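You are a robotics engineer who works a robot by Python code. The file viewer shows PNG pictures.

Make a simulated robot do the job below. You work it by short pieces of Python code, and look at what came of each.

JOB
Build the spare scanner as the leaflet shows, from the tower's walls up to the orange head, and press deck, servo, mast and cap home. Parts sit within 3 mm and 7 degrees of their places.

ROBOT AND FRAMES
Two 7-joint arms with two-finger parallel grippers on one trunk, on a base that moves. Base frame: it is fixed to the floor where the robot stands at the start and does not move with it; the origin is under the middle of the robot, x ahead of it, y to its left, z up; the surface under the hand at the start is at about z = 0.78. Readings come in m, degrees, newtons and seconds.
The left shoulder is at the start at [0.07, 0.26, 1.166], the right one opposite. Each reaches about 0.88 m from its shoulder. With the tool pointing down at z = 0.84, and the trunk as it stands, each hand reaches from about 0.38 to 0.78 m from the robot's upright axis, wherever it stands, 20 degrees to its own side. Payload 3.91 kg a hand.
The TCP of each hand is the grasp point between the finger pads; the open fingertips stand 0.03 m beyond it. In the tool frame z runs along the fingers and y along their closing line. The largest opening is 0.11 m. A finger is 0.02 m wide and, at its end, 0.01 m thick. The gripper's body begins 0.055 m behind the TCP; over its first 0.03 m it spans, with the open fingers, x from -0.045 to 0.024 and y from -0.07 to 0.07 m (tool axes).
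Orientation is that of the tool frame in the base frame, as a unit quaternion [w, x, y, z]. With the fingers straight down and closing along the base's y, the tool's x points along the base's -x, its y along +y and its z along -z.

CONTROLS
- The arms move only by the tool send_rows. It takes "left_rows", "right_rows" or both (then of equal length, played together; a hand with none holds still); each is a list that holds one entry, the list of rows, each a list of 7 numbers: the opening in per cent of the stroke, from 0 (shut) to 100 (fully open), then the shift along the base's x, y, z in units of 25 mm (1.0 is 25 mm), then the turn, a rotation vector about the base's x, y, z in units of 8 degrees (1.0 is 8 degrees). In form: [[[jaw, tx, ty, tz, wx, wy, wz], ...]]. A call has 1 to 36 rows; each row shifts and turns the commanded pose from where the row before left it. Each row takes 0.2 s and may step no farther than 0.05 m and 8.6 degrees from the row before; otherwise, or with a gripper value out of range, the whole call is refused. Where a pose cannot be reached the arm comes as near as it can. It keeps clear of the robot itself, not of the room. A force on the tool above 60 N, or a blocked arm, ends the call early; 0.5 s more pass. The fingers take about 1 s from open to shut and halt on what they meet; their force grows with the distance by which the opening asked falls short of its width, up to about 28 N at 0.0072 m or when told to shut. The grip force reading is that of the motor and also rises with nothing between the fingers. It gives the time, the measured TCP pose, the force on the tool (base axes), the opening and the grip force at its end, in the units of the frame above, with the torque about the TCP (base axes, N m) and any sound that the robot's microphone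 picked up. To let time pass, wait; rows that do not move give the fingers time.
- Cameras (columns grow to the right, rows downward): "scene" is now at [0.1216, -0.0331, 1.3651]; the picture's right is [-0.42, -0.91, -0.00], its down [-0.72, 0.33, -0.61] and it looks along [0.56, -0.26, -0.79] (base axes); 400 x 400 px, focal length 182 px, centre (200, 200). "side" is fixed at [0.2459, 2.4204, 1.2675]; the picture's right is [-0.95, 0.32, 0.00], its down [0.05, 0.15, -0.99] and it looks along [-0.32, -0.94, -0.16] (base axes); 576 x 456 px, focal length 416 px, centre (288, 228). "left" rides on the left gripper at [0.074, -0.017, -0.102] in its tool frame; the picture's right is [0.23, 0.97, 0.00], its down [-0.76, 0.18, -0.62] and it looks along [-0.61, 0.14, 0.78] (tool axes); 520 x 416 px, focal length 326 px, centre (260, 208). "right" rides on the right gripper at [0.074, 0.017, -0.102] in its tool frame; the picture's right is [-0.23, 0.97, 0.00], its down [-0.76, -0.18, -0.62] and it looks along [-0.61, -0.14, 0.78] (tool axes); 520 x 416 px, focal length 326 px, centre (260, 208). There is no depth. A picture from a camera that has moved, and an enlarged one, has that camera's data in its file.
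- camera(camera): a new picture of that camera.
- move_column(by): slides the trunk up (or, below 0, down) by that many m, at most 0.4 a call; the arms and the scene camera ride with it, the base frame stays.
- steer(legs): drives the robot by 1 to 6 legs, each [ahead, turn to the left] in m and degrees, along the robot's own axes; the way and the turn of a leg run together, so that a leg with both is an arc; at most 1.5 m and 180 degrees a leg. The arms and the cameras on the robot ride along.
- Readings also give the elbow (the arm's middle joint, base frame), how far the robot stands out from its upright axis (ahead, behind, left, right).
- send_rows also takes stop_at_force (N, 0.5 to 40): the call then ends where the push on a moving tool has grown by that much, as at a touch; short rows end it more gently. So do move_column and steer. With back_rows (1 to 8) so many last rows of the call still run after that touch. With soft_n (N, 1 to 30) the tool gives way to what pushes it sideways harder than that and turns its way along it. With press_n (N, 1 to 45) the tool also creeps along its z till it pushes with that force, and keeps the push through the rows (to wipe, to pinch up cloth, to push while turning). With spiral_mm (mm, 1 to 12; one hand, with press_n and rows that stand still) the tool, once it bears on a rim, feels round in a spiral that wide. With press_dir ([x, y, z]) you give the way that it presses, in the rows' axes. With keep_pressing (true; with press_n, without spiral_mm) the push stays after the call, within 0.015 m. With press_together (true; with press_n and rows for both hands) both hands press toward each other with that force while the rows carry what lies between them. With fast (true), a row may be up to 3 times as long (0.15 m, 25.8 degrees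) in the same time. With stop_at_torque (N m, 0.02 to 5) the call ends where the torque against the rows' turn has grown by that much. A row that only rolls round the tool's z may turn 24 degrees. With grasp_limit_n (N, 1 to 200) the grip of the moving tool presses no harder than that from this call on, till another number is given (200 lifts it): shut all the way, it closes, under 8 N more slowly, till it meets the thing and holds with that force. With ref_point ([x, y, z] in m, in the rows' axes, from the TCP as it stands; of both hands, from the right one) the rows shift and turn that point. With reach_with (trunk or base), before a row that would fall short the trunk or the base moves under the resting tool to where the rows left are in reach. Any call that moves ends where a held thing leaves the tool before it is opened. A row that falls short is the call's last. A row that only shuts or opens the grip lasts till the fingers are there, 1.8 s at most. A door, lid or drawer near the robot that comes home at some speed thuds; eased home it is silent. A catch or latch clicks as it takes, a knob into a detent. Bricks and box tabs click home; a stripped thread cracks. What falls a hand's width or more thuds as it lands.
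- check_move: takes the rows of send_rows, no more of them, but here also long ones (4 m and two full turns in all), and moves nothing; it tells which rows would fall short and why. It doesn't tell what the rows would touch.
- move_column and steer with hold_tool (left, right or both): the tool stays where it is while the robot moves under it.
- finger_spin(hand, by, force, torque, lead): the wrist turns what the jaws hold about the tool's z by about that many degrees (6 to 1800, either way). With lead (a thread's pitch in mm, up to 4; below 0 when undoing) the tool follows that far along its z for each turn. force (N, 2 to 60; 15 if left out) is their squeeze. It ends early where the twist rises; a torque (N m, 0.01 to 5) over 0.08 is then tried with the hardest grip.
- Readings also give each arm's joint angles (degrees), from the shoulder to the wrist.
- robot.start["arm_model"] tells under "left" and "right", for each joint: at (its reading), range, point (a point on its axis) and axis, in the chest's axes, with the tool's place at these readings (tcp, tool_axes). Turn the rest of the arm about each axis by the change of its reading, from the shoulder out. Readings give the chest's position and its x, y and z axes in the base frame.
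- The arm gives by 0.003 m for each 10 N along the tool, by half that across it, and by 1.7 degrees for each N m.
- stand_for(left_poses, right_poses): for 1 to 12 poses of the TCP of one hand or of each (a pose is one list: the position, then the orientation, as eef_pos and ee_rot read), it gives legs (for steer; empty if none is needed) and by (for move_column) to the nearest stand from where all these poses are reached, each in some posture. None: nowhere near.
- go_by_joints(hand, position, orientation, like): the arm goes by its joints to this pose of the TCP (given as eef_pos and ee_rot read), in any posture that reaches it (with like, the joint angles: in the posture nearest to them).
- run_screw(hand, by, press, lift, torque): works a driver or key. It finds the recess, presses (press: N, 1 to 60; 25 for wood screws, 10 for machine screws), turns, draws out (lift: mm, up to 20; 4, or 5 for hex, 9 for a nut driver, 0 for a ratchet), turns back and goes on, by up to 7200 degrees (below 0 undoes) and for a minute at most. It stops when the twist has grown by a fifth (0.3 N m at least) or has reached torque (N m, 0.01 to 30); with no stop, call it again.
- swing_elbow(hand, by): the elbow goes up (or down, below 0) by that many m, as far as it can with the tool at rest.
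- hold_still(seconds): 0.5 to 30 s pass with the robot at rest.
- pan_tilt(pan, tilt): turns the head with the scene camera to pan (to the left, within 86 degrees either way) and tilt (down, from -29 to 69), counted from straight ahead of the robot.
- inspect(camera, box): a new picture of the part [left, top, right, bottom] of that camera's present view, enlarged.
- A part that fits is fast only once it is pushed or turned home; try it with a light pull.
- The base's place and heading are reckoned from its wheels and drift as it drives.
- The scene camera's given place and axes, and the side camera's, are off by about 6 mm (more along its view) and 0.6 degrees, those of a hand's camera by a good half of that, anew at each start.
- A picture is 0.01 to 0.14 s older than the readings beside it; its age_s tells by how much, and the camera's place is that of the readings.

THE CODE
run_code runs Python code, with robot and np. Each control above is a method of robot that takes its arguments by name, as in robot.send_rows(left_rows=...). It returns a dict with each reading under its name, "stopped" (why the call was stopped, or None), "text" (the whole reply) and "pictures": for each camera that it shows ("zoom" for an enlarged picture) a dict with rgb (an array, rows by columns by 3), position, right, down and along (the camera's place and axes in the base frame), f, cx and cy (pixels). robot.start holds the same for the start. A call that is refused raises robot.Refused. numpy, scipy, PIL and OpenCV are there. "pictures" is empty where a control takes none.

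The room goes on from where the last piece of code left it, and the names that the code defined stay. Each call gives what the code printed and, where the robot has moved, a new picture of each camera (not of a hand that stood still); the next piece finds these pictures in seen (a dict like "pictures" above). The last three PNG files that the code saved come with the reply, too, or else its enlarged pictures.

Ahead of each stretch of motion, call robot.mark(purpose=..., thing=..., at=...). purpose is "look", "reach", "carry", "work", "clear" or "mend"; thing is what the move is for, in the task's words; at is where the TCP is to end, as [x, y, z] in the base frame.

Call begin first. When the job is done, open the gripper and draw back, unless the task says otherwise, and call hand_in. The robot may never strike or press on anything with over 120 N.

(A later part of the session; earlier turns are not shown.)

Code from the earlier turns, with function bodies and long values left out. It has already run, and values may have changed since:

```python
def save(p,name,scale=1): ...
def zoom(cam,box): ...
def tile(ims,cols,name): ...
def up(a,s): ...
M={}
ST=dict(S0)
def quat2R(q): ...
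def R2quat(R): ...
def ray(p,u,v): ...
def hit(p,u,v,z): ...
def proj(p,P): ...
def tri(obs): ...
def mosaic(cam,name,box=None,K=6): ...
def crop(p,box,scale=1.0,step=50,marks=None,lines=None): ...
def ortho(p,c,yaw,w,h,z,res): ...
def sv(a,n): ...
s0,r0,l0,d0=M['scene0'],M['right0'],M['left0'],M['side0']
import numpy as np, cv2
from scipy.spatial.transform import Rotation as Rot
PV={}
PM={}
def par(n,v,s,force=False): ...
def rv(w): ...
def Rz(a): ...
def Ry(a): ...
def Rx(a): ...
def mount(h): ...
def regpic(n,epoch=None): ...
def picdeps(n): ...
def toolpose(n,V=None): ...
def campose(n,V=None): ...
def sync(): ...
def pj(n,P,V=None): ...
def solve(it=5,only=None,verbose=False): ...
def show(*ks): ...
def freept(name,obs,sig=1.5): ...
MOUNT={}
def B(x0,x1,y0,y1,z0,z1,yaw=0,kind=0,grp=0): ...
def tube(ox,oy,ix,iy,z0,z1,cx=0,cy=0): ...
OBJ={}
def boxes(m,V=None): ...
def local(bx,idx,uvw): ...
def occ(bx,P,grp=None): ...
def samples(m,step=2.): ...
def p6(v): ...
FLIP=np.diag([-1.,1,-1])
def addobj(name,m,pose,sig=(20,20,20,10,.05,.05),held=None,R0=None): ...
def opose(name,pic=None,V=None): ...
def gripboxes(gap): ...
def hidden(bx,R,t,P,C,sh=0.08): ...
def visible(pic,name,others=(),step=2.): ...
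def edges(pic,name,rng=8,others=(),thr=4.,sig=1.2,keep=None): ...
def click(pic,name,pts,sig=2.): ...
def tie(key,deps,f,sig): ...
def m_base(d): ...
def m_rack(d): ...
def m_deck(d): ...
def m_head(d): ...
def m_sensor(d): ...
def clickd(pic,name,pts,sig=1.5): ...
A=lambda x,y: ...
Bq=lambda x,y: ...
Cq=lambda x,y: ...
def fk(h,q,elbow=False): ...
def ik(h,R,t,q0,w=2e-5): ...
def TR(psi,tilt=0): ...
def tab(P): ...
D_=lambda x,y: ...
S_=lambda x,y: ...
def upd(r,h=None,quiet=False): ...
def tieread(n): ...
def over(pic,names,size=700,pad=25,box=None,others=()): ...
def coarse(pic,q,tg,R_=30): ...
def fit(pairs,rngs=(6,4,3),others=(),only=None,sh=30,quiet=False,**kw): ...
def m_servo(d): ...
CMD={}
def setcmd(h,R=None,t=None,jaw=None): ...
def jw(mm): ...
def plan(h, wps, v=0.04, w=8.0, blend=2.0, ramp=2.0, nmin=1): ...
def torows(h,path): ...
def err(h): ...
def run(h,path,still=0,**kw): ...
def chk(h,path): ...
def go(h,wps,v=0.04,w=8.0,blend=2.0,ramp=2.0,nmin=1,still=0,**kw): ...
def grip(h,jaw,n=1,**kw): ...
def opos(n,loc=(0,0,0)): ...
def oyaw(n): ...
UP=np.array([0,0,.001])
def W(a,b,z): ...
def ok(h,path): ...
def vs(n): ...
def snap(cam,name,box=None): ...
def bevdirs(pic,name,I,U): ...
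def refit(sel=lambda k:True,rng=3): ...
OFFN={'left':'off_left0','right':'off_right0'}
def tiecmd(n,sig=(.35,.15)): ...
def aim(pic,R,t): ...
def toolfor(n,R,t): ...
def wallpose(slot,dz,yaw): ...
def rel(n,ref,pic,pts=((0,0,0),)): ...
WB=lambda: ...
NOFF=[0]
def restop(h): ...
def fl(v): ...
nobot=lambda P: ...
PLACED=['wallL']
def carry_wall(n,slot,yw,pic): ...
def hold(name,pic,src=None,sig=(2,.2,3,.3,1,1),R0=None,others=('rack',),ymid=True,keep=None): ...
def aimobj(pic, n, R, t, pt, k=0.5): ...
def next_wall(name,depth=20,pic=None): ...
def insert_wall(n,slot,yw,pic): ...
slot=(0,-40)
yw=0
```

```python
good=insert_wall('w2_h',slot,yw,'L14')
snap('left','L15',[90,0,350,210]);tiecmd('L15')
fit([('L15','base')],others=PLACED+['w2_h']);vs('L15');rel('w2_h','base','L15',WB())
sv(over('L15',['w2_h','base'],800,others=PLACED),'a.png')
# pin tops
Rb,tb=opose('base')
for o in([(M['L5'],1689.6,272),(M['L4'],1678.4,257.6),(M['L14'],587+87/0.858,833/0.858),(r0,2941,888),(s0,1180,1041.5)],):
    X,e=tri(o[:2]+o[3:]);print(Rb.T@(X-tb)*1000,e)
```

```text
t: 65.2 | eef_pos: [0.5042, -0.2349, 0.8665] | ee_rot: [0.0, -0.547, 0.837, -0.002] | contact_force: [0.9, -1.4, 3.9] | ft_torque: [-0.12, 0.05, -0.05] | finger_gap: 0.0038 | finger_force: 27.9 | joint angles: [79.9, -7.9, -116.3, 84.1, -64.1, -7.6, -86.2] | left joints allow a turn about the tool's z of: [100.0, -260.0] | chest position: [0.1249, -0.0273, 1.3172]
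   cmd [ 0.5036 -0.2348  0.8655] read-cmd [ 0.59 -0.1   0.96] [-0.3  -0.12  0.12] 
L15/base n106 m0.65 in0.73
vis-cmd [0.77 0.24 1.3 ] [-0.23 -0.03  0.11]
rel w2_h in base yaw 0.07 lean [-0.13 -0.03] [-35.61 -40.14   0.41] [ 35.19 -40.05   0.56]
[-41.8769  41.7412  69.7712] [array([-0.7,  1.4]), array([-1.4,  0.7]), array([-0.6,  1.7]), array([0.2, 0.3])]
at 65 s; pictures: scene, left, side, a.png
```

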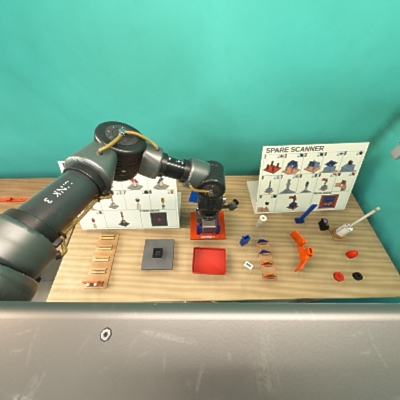

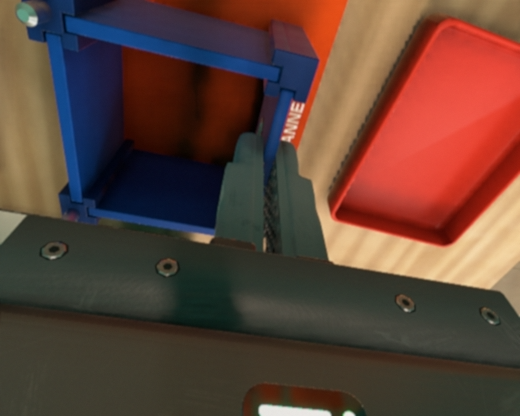

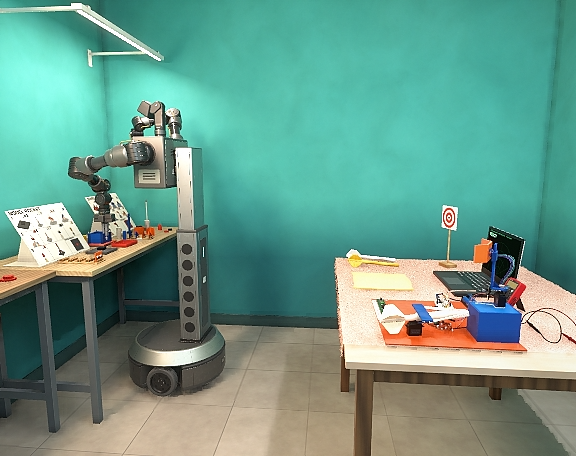

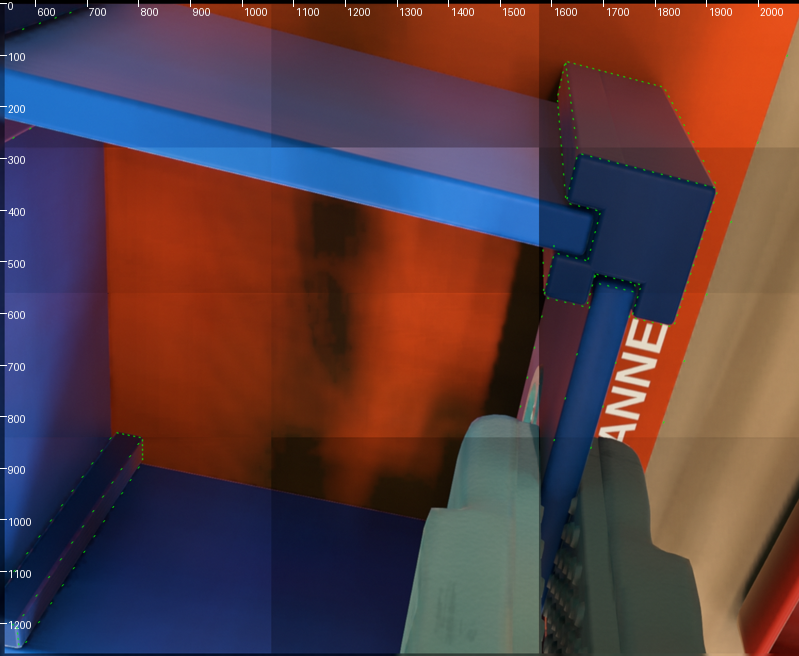

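```python
addobj('wallF','wall',[*(opos('base',(0,-40,59))*1000),oyaw('base')]);PLACED.append('wallF')
PV['dim_base'][8]=PM['dim_base'][8]=10
c=CMD['left']['t'];park=W(-0.39,0.50,1.14)
robot.mark(purpose='clear',thing='wall with the ring',at=fl(park))
run('left',[(c,CMD['left']['R'],jw(18))])
path=plan('left',[(c+60*UP,None,jw(20)),(park,TR(oyaw('sensor')+180),None)],v=0.045)
assert ok('left',path)
run('left',path)
CH=np.array([0.1253,-0.0278]);HD=-24.8
def ikw(h,R,t,zc,seed=None):
    tt=Rz(-HD)@(np.array(t)-[*CH,zc]);RR=Rz(-HD)@R
    if seed is not None: return ik(h,RR,tt,np.array(seed))
    return min([ik(h,RR,tt,np.r_[110,20,-120,100,-60,15,j]) for j in(-120,0,120)],key=lambda r:r[1]*1000-r[2]/100)
psi=oyaw('deck')-180;tgt=W(0.12,0.62,1.17)
q,e,m=ikw('right',TR(psi),tgt,1.317);print(q,e,m)
for zc in(1.08,1.117,1.15): print(zc,*ikw('right',TR(psi),opos('deck',(1,0,31.5)),zc))
snap('scene','S6',[160,170,260,270])
sv(crop(M['S6'],[1080,1080,1560,1480],2),'a.png')
```

```text
t: 66.2 | eef_pos: [0.5044, -0.2351, 0.8663] | ee_rot: [0.0, -0.547, 0.837, -0.002] | contact_force: [0.6, -0.6, -0.9] | mean force: [-0.24, -0.33, 0.66] | ft_torque: [0.0, 0.02, 0.01] | finger_gap: 0.0181 | finger_force: 0.0 | joint angles: [79.9, -7.9, -116.3, 84.1, -64.1, -7.6, -86.2] | left joints allow a turn about the tool's z of: [100.0, -260.0] | chest position: [0.1252, -0.0272, 1.3171]
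   cmd [ 0.5036 -0.2348  0.8655] read-cmd [ 0.79 -0.3   0.76] [-0.3  -0.12  0.12] 
t: 69.8 | eef_pos: [0.6152, 0.1556, 1.1391] | ee_rot: [0.0, -0.546, 0.837, -0.002] | contact_force: [0.0, 0.4, -0.1] | ft_torque: [0.0, 0.01, -0.02] | finger_gap: 0.0208 | finger_force: 0.0 | joint angles: [131.1, 59.2, -123.7, 137.8, -76.9, 15.3, -104.5] | left joints allow a turn about the tool's z of: [60.0, -270.0] | chest position: [0.1253, -0.0271, 1.3173]
   cmd [0.6151 0.154  1.14  ] read-cmd [ 0.07  1.61 -0.9 ] [-0.19 -0.13 -0.12] 
[ 126.8144   15.1206 -123.7412  108.1578  -57.4904   26.8559 -167.5943] 2.5111756876682707e-05 4.405725348252474
1.08 [  97.8166  -17.1045 -125.1213   36.2295  -72.2762   34.2737  158.7018] 7.709327468941958e-05 5.895546304781178
1.117 [  93.2521  -18.04   -125.7863   32.5983  -70.8875   32.2132  157.4492] 9.785168563979244e-05 4.9599911257173055
1.15 [  89.4241  -19.4078 -129.3004   29.1719  -67.8318   33.1109  157.6862] 0.00013627463830196874 3.5921728389164223
at 70 s; pictures: scene, left, side, a.png
```

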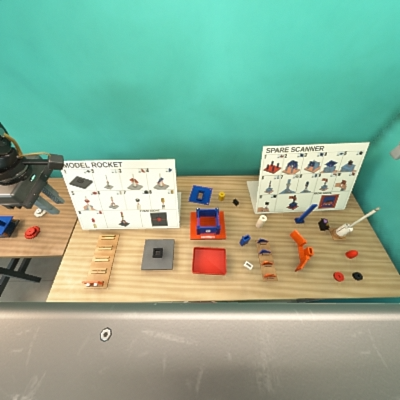

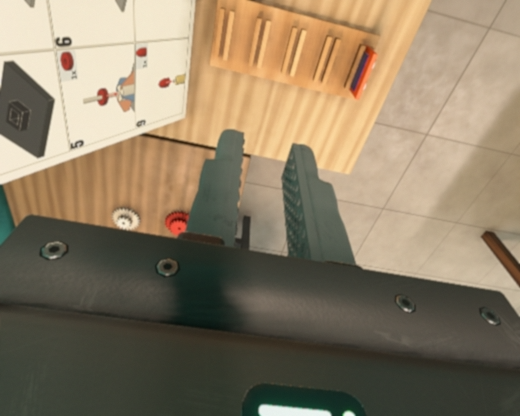

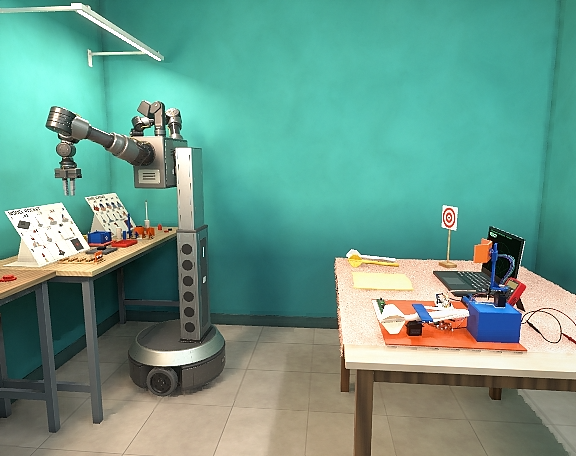

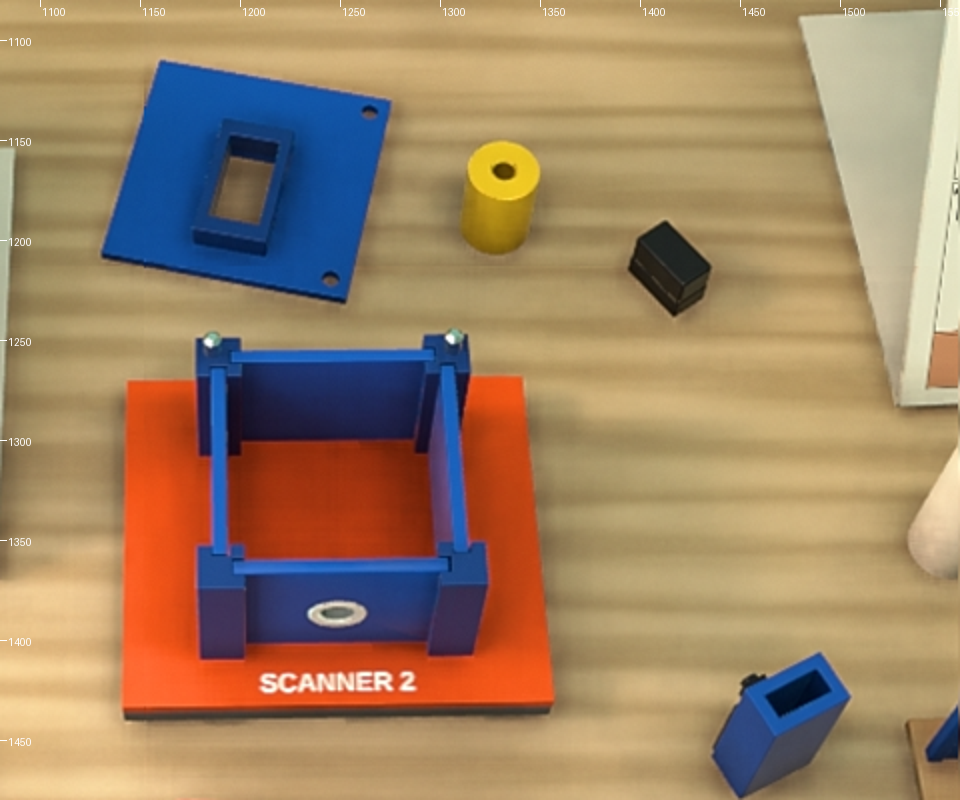

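```python
tgt=W(0.10,0.63,1.18)
q,e,m=ikw('right',TR(5),tgt,1.317);print(q,e,m)
robot.mark(purpose='reach',thing='deck',at=fl(opos('deck',(1,0,31.5))))
try:
    r=upd(robot.go_by_joints(hand='right',position=fl(tgt),orientation=fl(R2quat(TR(5))),like=fl(q)),'right')
    setcmd('right',TR(5),tgt);print(err('right'),err('left'))
except robot.Refused as ex: print('refused',ex)
```

```text
[ 123.4538   13.8128 -116.9059  103.2685  -64.9019   27.4847  148.0369] 9.529717377082411e-06 19.098099693334873
t: 75.0 | eef_pos: [0.5361, -0.3465, 1.1801] | ee_rot: [-0.001, -0.045, 0.999, 0.002] | contact_force: [0.6, -0.2, 0.8] | ft_torque: [-0.02, -0.01, -0.02] | finger_gap: 0.11 | finger_force: 0.0 | joint angles: [121.5, 14.7, -113.7, 102.6, -68.4, 26.6, 146.8] | chest position: [0.1262, -0.0276, 1.3168]
(array([0.6342, 0.1646, 0.1   ]), array([0.224 , 0.1245, 0.1583])) (array([-0.2322,  2.1118, -0.5   ]), array([-0.0959, -0.0627, -0.0285]))
at 75 s; pictures: scene, right, side
```

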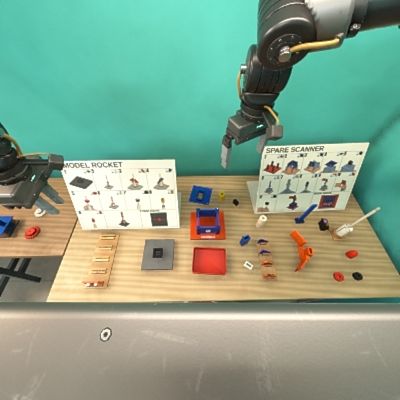

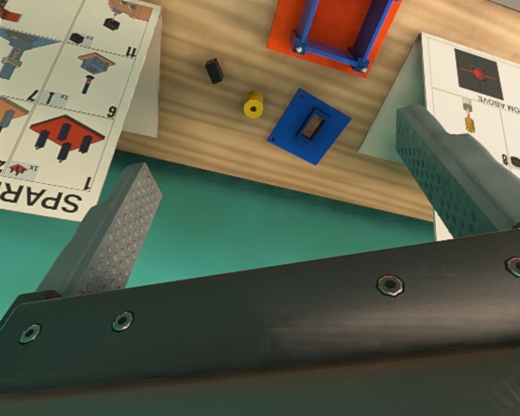

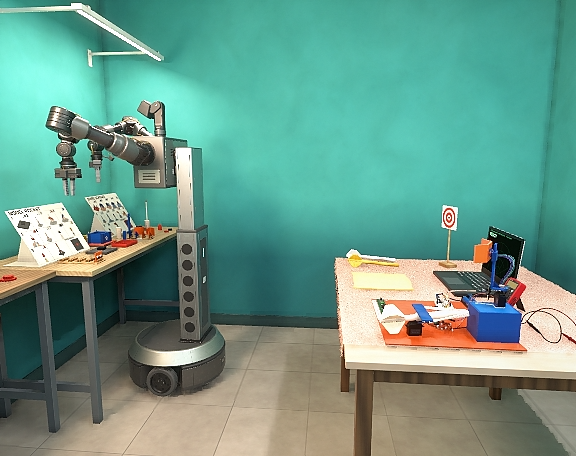

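```python
snap('right','R2',[180,0,440,180]);tiecmd('R2');fit([('R2',n) for n in('base','deck','cap')],others=PLACED);vs('R2')
def column(by):
    upd(robot.move_column(by=by),'right')
    for h in MOUNT:
        CMD[h]['t']=CMD[h]['t']+by*1000*UP;old=OFFN[h];NOFF[0]+=1;new='off_%s%d'%(h,NOFF[0]);par(new,PV[old],[1,1,2,.2,.2,.2]);OFFN[h]=new
        tie(new,[old,new],lambda V,new=new,old=old:(V[new]-V[old])/[.4,.4,.7,.1,.1,.1],1)
column(-0.2)
snap('right','R3',[90,0,520,260]);tiecmd('R3');fit([('R3',n) for n in('base','deck','cap')],others=PLACED);vs('R3')
show('cal_right','o_deck','dim_deck')
psi=oyaw('deck')-180;g=opos('deck',(1,0,31.5))
path=plan('right',[(g+95*UP,TR(psi),jw(48)),(g+22*UP,None,None)],v=0.03)
print(ok('right',path+[(g,TR(psi),jw(48))]))
```

```text
R2/base n196 m0.51 in0.92; R2/deck n312 m0.29 in0.99; R2/cap n91 m0.40 in0.91
vis-cmd [0.39 0.2  0.24] [0.22 0.09 0.09]
t: 78.2 | eef_pos: [0.5356, -0.3473, 0.9804] | ee_rot: [-0.001, -0.045, 0.999, 0.003] | contact_force: [0.4, 0.3, 0.1] | ft_torque: [-0.02, 0.01, 0.01] | finger_gap: 0.11 | finger_force: 0.1 | joint angles: [121.8, 14.7, -114.1, 102.8, -68.0, 26.8, 146.8] | chest position: [0.1252, -0.0274, 1.1174]
R3/base n191 m0.73 in0.75; R3/deck n332 m0.25 in0.99; R3/cap n85 m0.65 in0.68
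vis-cmd [-0.21 -0.38  0.63] [0.25 0.08 0.11]
cal_right [-2.62 -0.03  3.28 -0.14 -0.39 -0.13] +- [0.15 0.25 0.36 0.04 0.04 0.04]
o_deck [ 703.7  -295.58  784.29  142.97   -0.     -0.  ] +- [0.18 0.16 0.43 0.05 0.03 0.03]
dim_deck [99.72  4.48 55.74 29.68 40.68 20.77 10.96 10.01 41.9   3.4 ] +- [0.13 0.13 0.15 0.14 0.18 0.15 0.11 0.07 0.06 0.05]
True
at 78 s; pictures: scene, right, left, side, 724_zoom.png, 725_zoom.png, 726_zoom.png
```

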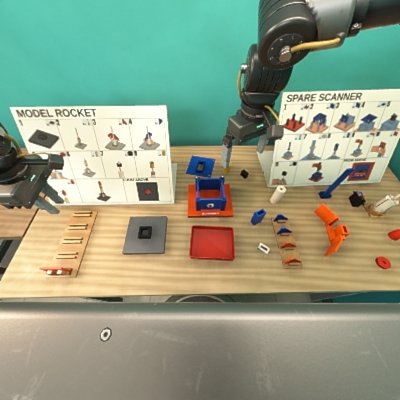

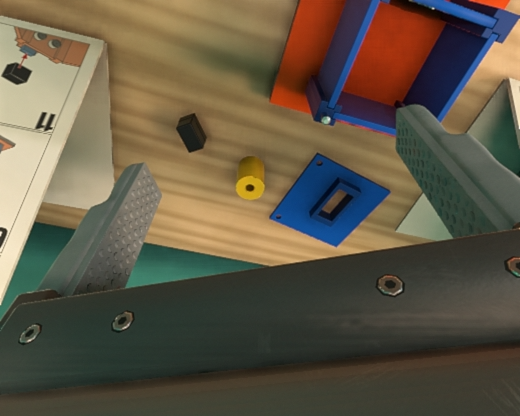

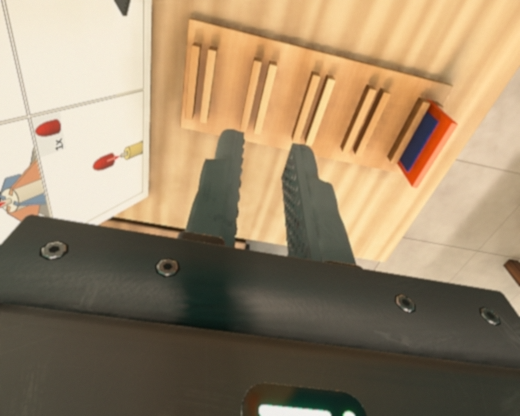

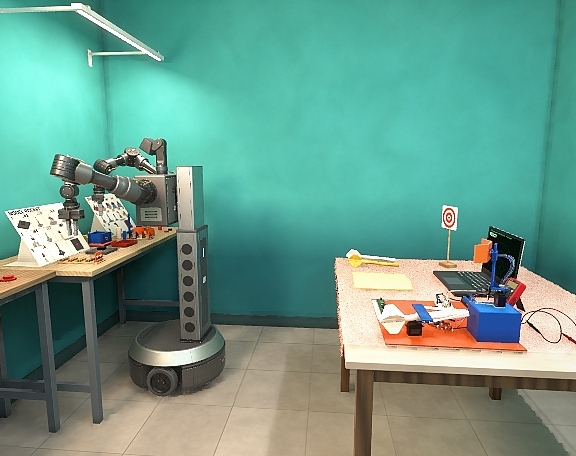

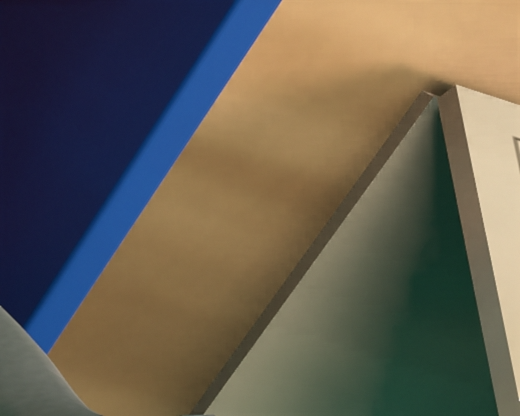

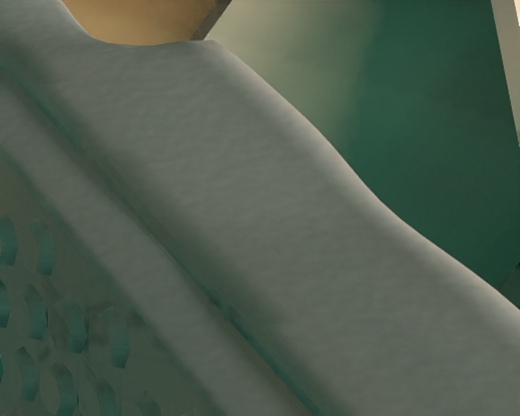

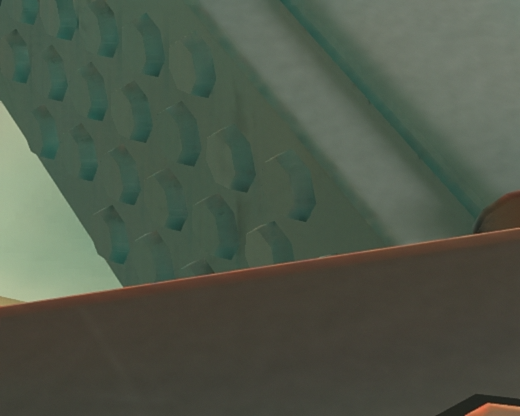

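```python
run('right',path)
snap('right','R4',[60,0,460,280]);tiecmd('R4');fit([('R4','deck')],others=PLACED+['base']);vs('R4')
show('cal_right','o_deck','dim_deck')
sv(over('R4',['deck'],1000),'a.png')
```

```text
t: 81.0 | eef_pos: [0.7033, -0.2952, 0.8387] | ee_rot: [0.001, 0.318, 0.948, 0.0] | contact_force: [-0.2, 0.4, 0.1] | ft_torque: [-0.04, -0.01, 0.03] | finger_gap: 0.0488 | finger_force: 0.0 | joint angles: [97.2, -16.8, -127.2, 38.1, -68.9, 34.6, 161.6] | right joints allow a turn about the tool's z of: [30.0, -350.0] | chest position: [0.1251, -0.0273, 1.1173]
   cmd [ 0.7029 -0.295   0.8378] read-cmd [ 0.4  -0.23  0.91] [-0.04 -0.11 -0.06] 
R4/deck n280 m0.47 in0.82
vis-cmd [-0.27  0.01  0.8 ] [ 0.   -0.06 -0.14]
cal_right [-2.65 -0.04  3.15 -0.14 -0.38 -0.12] +- [0.14 0.24 0.35 0.04 0.04 0.04]
o_deck [ 703.86 -295.62  784.33  142.99   -0.      0.  ] +- [0.17 0.15 0.42 0.05 0.03 0.03]
dim_deck [99.84  4.49 55.88 29.88 40.58 20.57 10.94 10.01 41.92  3.41] +- [0.1  0.11 0.11 0.06 0.12 0.07 0.1  0.05 0.05 0.04]
at 81 s; pictures: scene, right, side, a.png
```

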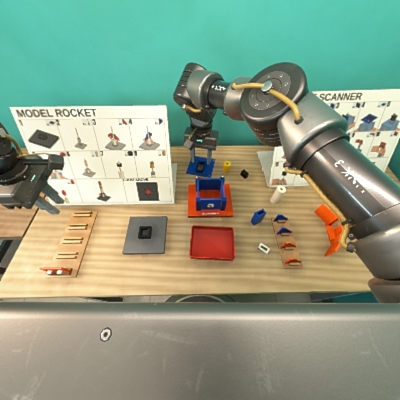

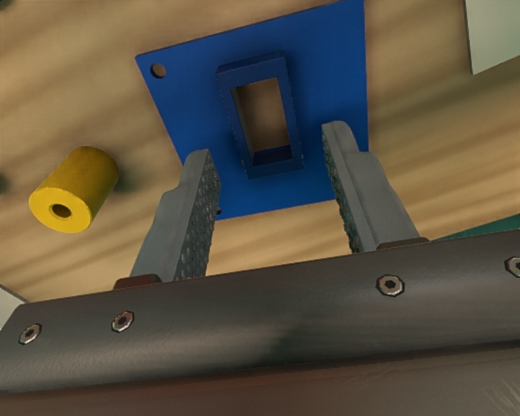

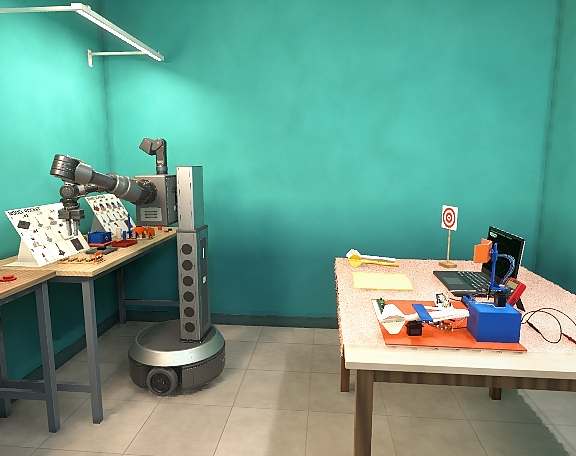

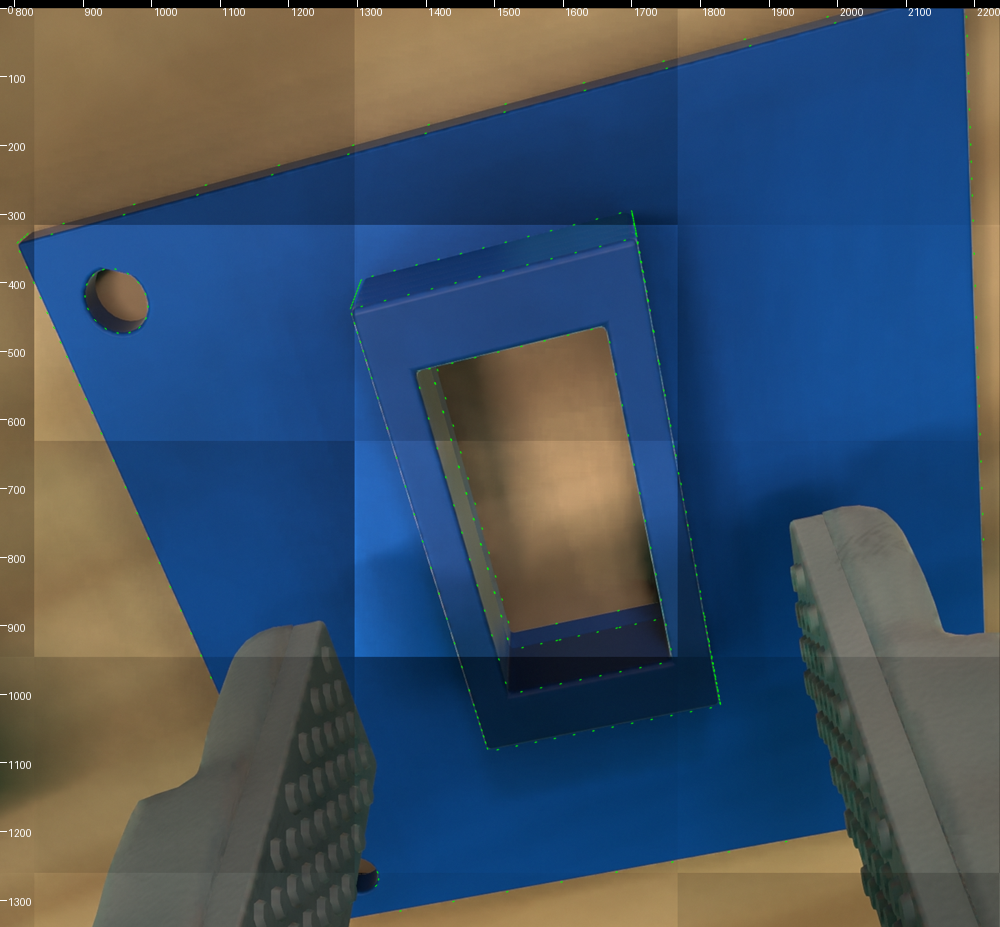

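```python
def aimp(pic,t): return np.array(t)-toolpose(pic)[1]+M[pic]['cmd']['t']
psi=oyaw('deck')-180;g=aimp('R4',opos('deck',(1,0,31.5)))
path=plan('right',[(g,TR(psi),jw(42))],v=0.015)+[(g,TR(psi),0.)]
run('right',path,still=1)
snap('right','R5',[20,0,440,280]);tiecmd('R5');solve(2)
hold('deck','R5',sig=(2,.3,3,.3,.3,.3));vs('R5')
sv(over('R5',['deck_h'],900),'a.png')
```

```text
t: 83.1 | eef_pos: [0.7033, -0.2949, 0.8142] | ee_rot: [0.0, 0.318, 0.948, 0.0] | contact_force: [-0.4, -0.3, 0.7] | mean force: [-0.19, 0.21, 0.8] | ft_torque: [0.01, 0.04, 0.0] | finger_gap: 0.0287 | finger_force: 28.2 | joint angles: [94.4, -17.7, -128.8, 35.6, -67.5, 34.4, 161.2] | right joints allow a turn about the tool's z of: [20.0, -350.0] | chest position: [0.1251, -0.0272, 1.1173]
   cmd [ 0.7033 -0.295   0.815 ] read-cmd [-0.02  0.13 -0.83] [ 0.    0.   -0.08] 
R5/deck_h n229 m0.40 in0.93
o_deck_h [   1.05    0.05  -30.72 -180.07   -0.22   -0.08] +- [0.14 0.08 0.39 0.05 0.08 0.1 ]
vis-cmd [0.13 0.15 0.06] [-0.01  0.01 -0.07]
at 83 s; pictures: scene, right, side, a.png
```

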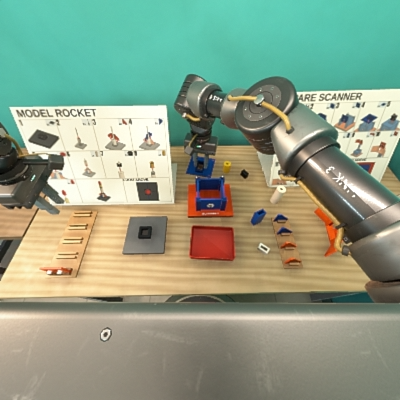

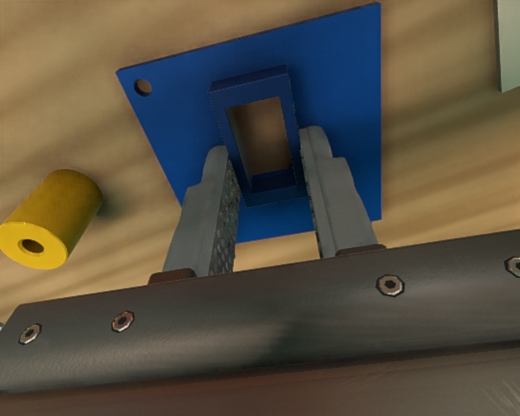

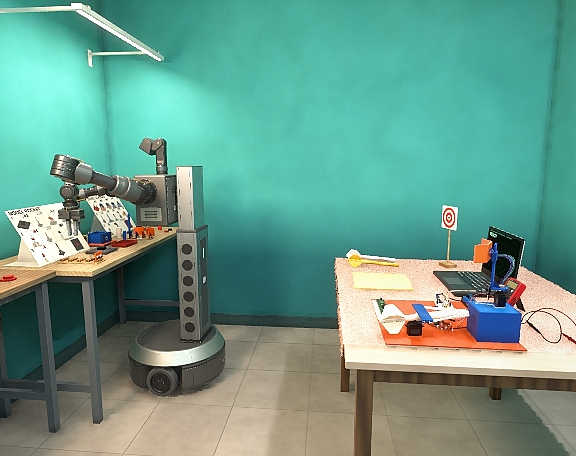

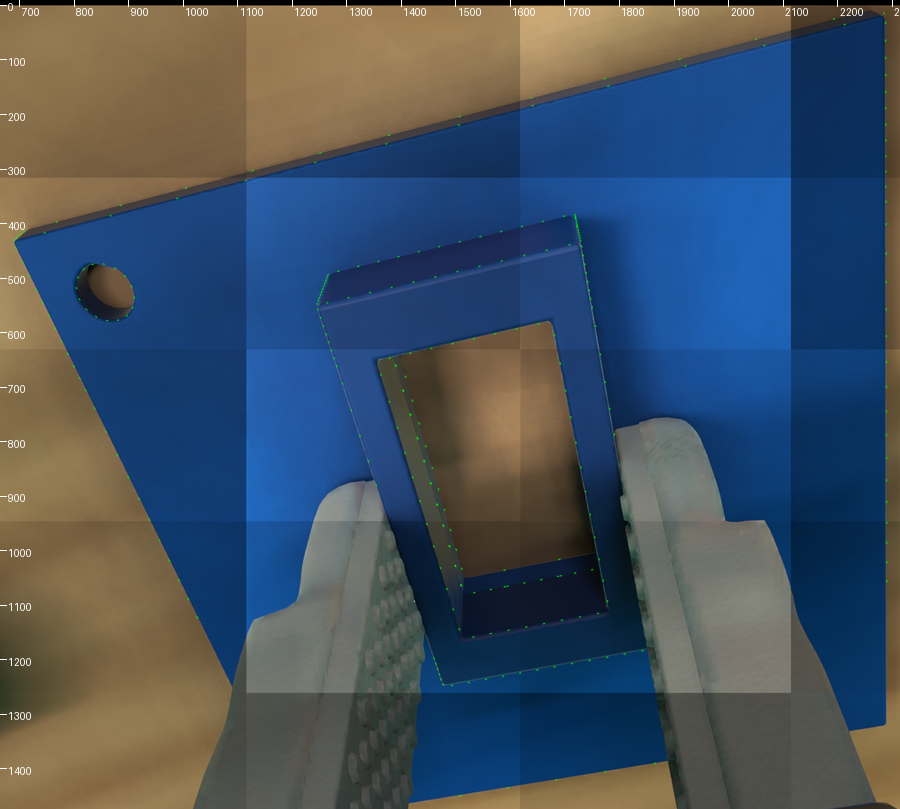

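```python
def on(ref,loc,yaw=0):
    return Rz(oyaw(ref)+yaw),opos(ref,loc)
def offc(h,t): return t-PV[OFFN[h]][:3]/1000
Rg,tg=toolfor('deck_h',*on('base',(0,0,77.5)));tg=offc('right',tg);c=CMD['right']['t']
path=plan('right',[(c+112*UP,None,None),(tg+20*UP,Rg,None),(tg,None,None)],v=0.03,blend=1.4)
print(np.array([tab(p[0]) for p in path]))
assert ok('right',path)
robot.mark(purpose='carry',thing='deck, onto the pins',at=fl(tg-13*UP))
run('right',path,still=1)
snap('right','R6',[20,0,520,280]);tiecmd('R6')
addobj('deck_h2','deck',PV['o_deck_h'],(.3,.1,.3,.2,.3,.5),held='right')
fit([('R6','deck_h2')]);show('o_deck_h2');vs('R6')
def aux(tag,h,pic,sbox=(170,150,250,230),dbox=(70,190,135,250)):
    snap('scene','S'+tag,list(sbox));M['S'+tag]['hand_'+h]=pic
    snap('side','D'+tag,list(dbox));M['D'+tag]['hand_'+h]=pic;M['D'+tag]['epoch']='A';sync()
aux('7','right','R6')
rel('deck_h2','base','R6',[(-42,42,-4.5),(42,42,-4.5)])
sv(over('R6',['deck_h2','base'],1100,others=PLACED),'a.png')
tile([over('S7',['deck_h2','base'],700,others=PLACED),over('D7',['deck_h2','base'],700,others=PLACED)],2,'b.png')
```

```text
[[-0.015  0.763  0.816]
 [-0.015  0.763  0.825]
 [-0.015  0.763  0.853]
 [-0.015  0.763  0.882]
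 [-0.015  0.762  0.912]
 [-0.014  0.756  0.926]
 [-0.012  0.744  0.927]
 [-0.01   0.731  0.926]
 [-0.008  0.718  0.926]
 [-0.005  0.706  0.926]
 [-0.003  0.693  0.925]
 [-0.001  0.68   0.925]
 [ 0.001  0.667  0.925]
 [ 0.003  0.655  0.924]
 [ 0.005  0.642  0.924]
 [ 0.008  0.629  0.924]
 [ 0.01   0.617  0.923]
 [ 0.012  0.604  0.923]
 [ 0.013  0.597  0.912]
 [ 0.013  0.597  0.903]
 [ 0.013  0.597  0.903]]
t: 87.6 | eef_pos: [0.5392, -0.2525, 0.9038] | ee_rot: [-0.004, -0.547, 0.837, 0.001] | contact_force: [-0.7, 0.1, -0.5] | ft_torque: [0.0, 0.02, 0.01] | finger_gap: 0.0287 | finger_force: 27.4 | joint angles: [116.7, 1.3, -118.2, 103.8, -57.4, 20.1, 100.3] | right joints allow a turn about the tool's z of: [70.0, -280.0] | chest position: [0.1253, -0.0268, 1.1171]
   cmd [ 0.5402 -0.2537  0.9028] read-cmd [-0.96  1.24  1.  ] [-0.17  0.21 -0.03] 
R6/deck_h2 n229 m0.30 in0.86
o_deck_h2 [   1.04    0.06  -30.72 -180.07   -0.22   -0.09] +- [0.12 0.06 0.24 0.05 0.08 0.11]
vis-cmd [-0.39  0.28  0.4 ] [-0.03  0.16 -0.05]
rel deck_h2 in base yaw -0.06 lean [-0.06  0.17] [-42.    41.52  72.79] [42.   41.44 72.88]
at 88 s; pictures: scene, right, side, a.png, b.png
```

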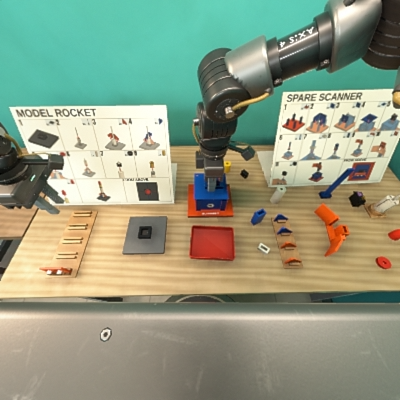

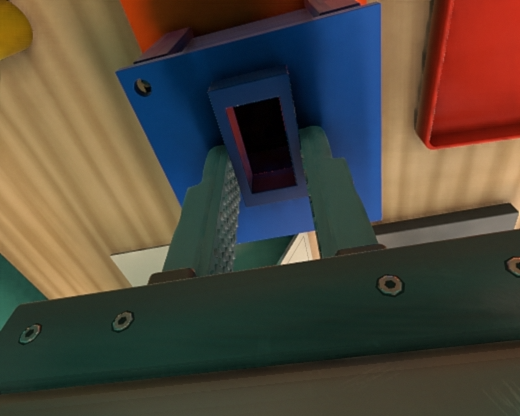

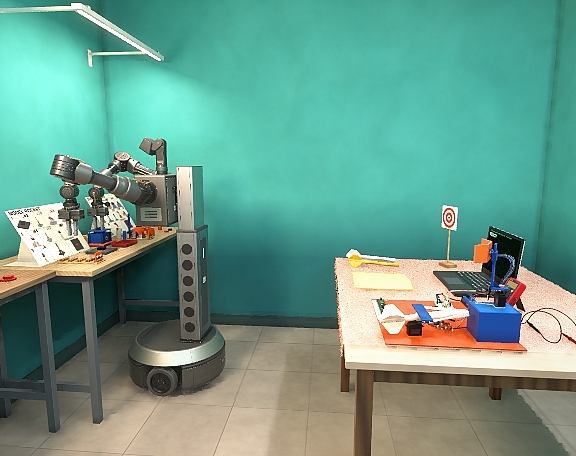

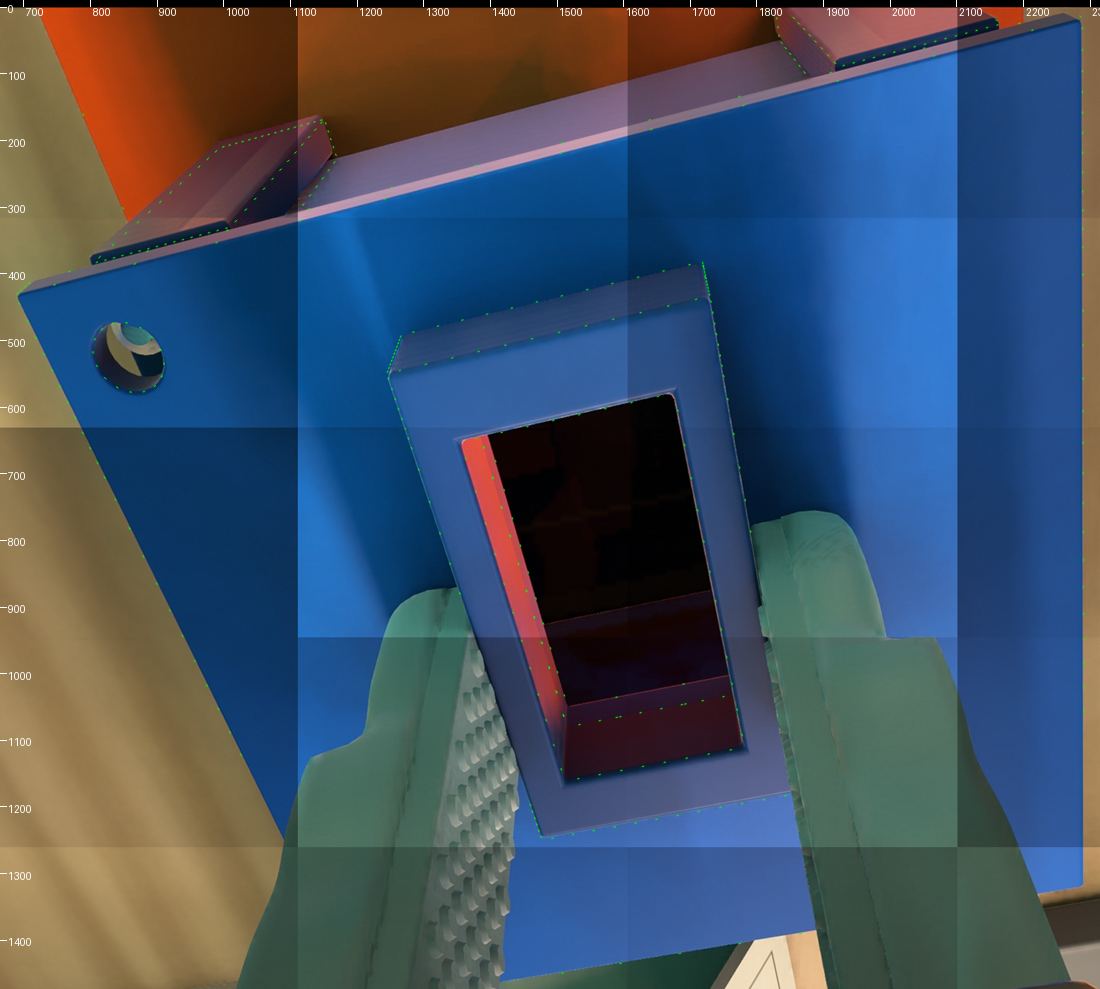

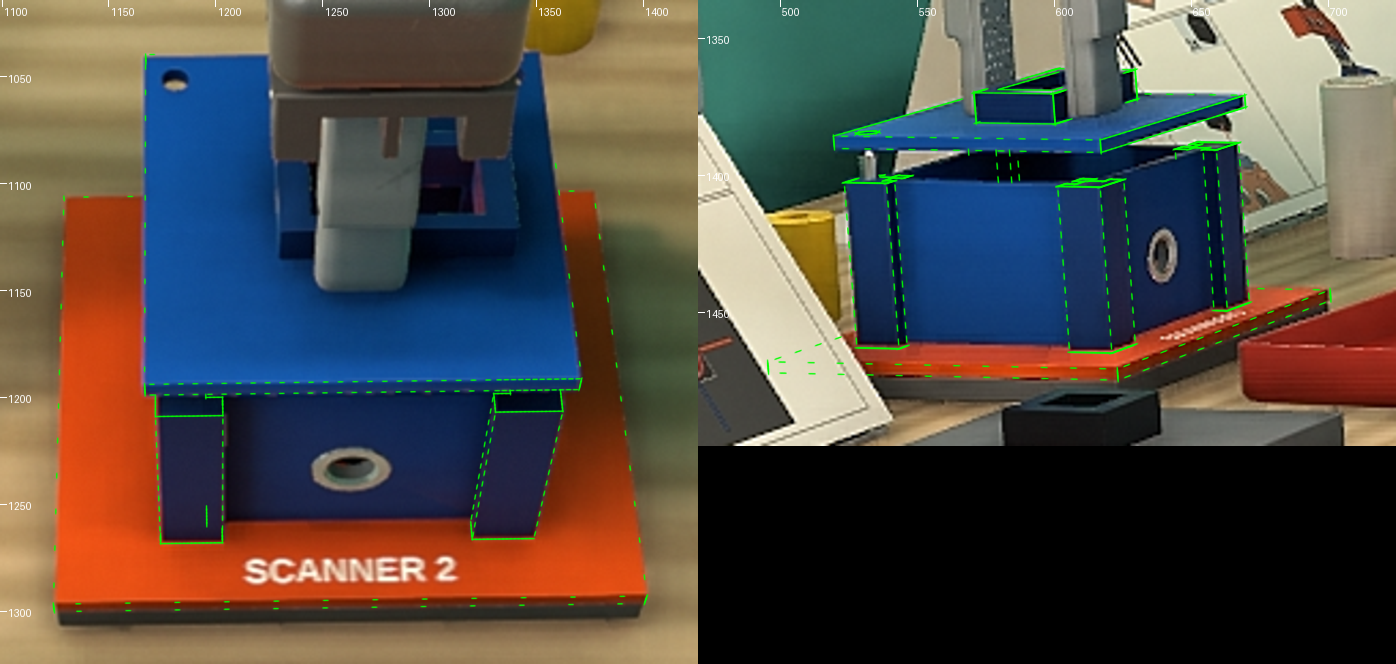

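```python
fit([('R6','base'),('S7','base'),('S7','deck_h2'),('D7','base'),('D7','deck_h2')],others=PLACED+['deck_h2'],sh=12)
DH=[(-42,42,-4.5),(42,42,-4.5)]
vs('R6');rel('deck_h2','base','R6',DH)
R1,t1=aimobj('R6','deck_h2',*on('base',(0,0,76.5)),(0,42,-4.5))
print((t1-CMD['right']['t'])*1000)
assert np.linalg.norm((t1-CMD['right']['t'])[:2])<0.002
path=[(t1-d*UP,R1,0.) for d in(0,1,2.2,3.5,5,6.5,8,9.5,11,12,13)]
r=run('right',path,still=2,stop_at_force=7)
if r['stopped']: restop('right')
snap('right','R7',[80,0,420,210]);tiecmd('R7')
addobj('deck_h3','deck',PV['o_deck_h2'],(.3,.1,.3,.2,1,1),held='right')
aux('8','right','R7')
fit([(p,n) for p in('R7','S8','D8') for n in('base','deck_h3')],others=PLACED,sh=15)
vs('R7');show('o_deck_h3');rel('deck_h3','base','R7',DH+[(0,-48,-4.5)])
tile([crop(M['R7'],[650,200,1250,700],1.15),crop(M['D8'],[510,1350,690,1480],4)],2,'b.png')
```

```text
R6/base n76 m0.64 in0.74; S7/base n167 m0.48 in0.97; S7/deck_h2 n94 m0.27 in1.00; D7/base n310 m0.32 in0.95; D7/deck_h2 n235 m0.23 in1.00
vis-cmd [-0.36  0.93  0.51] [-0.01  0.15 -0.06]
rel deck_h2 in base yaw -0.07 lean [-0.09  0.16] [-42.74  41.26  72.86] [41.26 41.17 72.99]
[ 0.3594 -1.0375 -0.9993]
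t: 90.6 | eef_pos: [0.5399, -0.2535, 0.8908] | ee_rot: [0.0, -0.547, 0.837, 0.002] | contact_force: [-1.7, 1.0, 0.2] | ft_torque: [-0.01, -0.08, 0.02] | finger_gap: 0.0287 | finger_force: 28.2 | joint angles: [115.2, 1.3, -118.8, 103.8, -57.1, 18.3, 100.2] | right joints allow a turn about the tool's z of: [70.0, -280.0] | chest position: [0.125, -0.0269, 1.1171] | heard: snap | stopped in row 12 (right hand): the force on the tool changed by as much as was asked; the commanded pose now lies on the row's line, as far along as the tool got
   cmd [ 0.5405 -0.2548  0.8888] read-cmd [-0.62  1.28  2.  ] [ 0.14 -0.03 -0.07] STOPPED: stopped in row 12 (right hand): the force on the tool changed by as much as was asked; the commanded pose now lies on the row's line, as far along as the tool got
R7/base n48 m0.38 in0.73; R7/deck_h3 n220 m0.19 in0.88; S8/base n135 m0.46 in0.96; S8/deck_h3 n93 m0.23 in1.00; D8/base n233 m0.22 in0.99; D8/deck_h3 n220 m0.23 in1.00
vis-cmd [-0.56  0.73  0.9 ] [ 0.05 -0.08 -0.06]
o_deck_h3 [   1.14    0.05  -30.82 -180.07   -0.26    0.06] +- [0.1  0.05 0.19 0.05 0.08 0.11]
rel deck_h3 in base yaw -0.04 lean [ 0.02 -0.12] [-41.85  42.06  61.03] [42.15 42.01 61.  ] [  0.09 -47.96  60.82]
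at 91 s; pictures: scene, right, side, b.png
```

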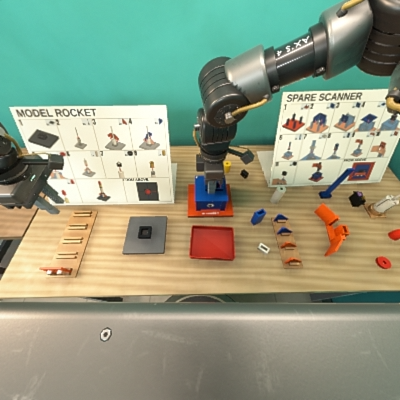

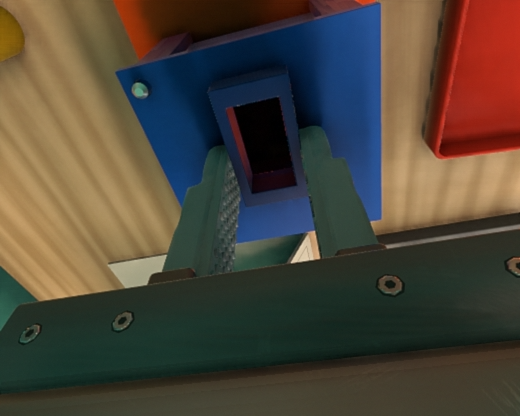

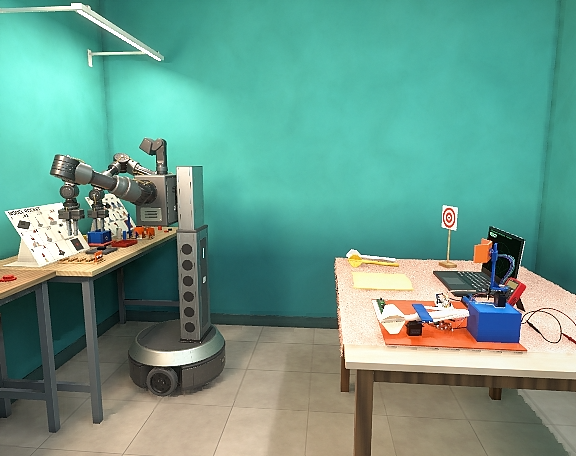

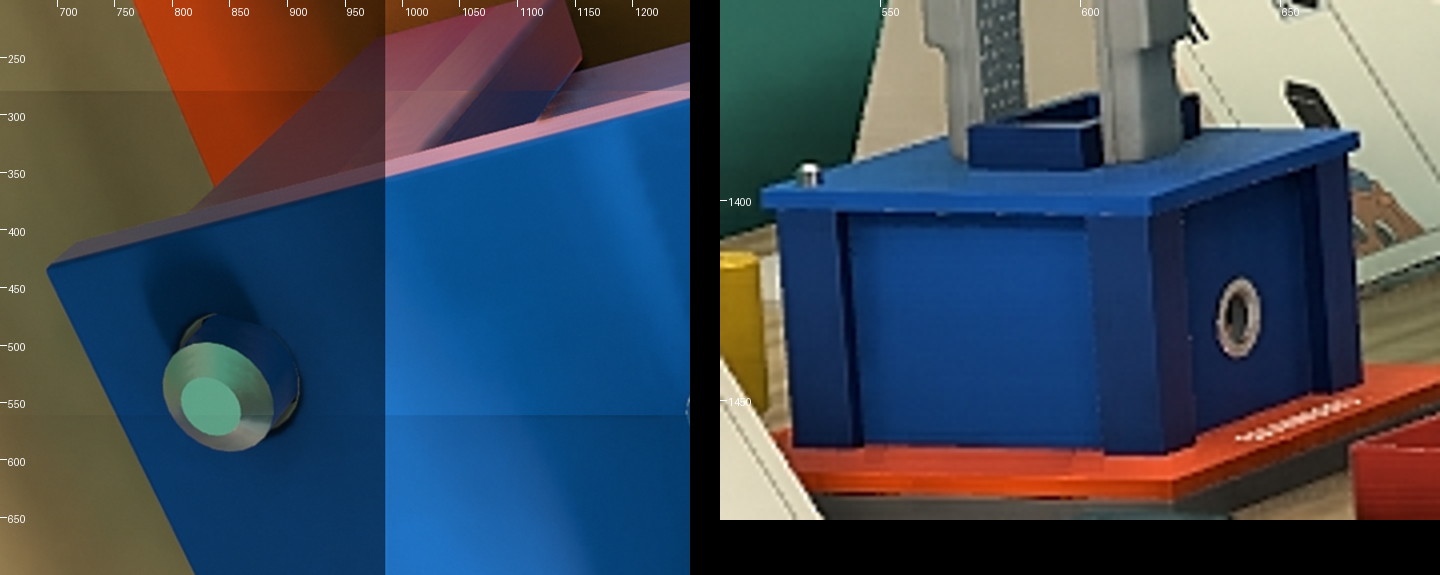

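```python
c=CMD['right']['t'];R1=CMD['right']['R']
robot.mark(purpose='work',thing='deck: press it home, then a light pull',at=fl(c-1*UP))
r=run('right',[(c-d*UP,R1,0.) for d in(1.5,3,4.2,5)],still=2,stop_at_force=25)
if r['stopped']: restop('right')
def look_deck(pic,tag,n):
    snap('right',pic,[80,0,420,210])
    addobj(n,'deck',PV['o_deck_h3'],(.3,.1,.5,.2,1,1),held='right')
    aux(tag,'right',pic)
    fit([(p,m) for p in(pic,'S'+tag,'D'+tag) for m in('base',n)],others=PLACED,sh=15,quiet=True)
    vs(pic);show('o_'+n);rel(n,'base',pic,DH+[(0,-48,-4.5)])
look_deck('R8','9','deck_h4')
sv(crop(M['D9'],[510,1350,690,1480],4),'a.png')
```

```text
t: 91.9 | eef_pos: [0.5399, -0.2535, 0.8908] | ee_rot: [0.0, -0.547, 0.837, 0.001] | contact_force: [-0.5, 0.7, 11.4] | mean force: [-0.39, 0.22, 12.48] | ft_torque: [-0.03, 0.04, 0.0] | finger_gap: 0.0287 | finger_force: 28.0 | joint angles: [115.1, 1.3, -118.8, 103.7, -57.1, 18.2, 100.1] | right joints allow a turn about the tool's z of: [70.0, -280.0] | chest position: [0.1248, -0.0255, 1.117]
   cmd [ 0.5405 -0.2548  0.8853] read-cmd [-0.62  1.28  5.48] [ 0.04 -0.09 -0.07] 
vis-cmd [-0.67  0.82  5.87] [ 0.02 -0.14 -0.09]
o_deck_h4 [   1.15    0.04  -30.81 -180.06   -0.27    0.03] +- [0.1  0.05 0.18 0.05 0.08 0.11]
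rel deck_h4 in base yaw -0.06 lean [ 0.04 -0.2 ] [-41.87  42.02  61.11] [42.13 41.93 61.05] [  0.03 -48.03  60.77]
at 92 s; pictures: scene, side, a.png
```

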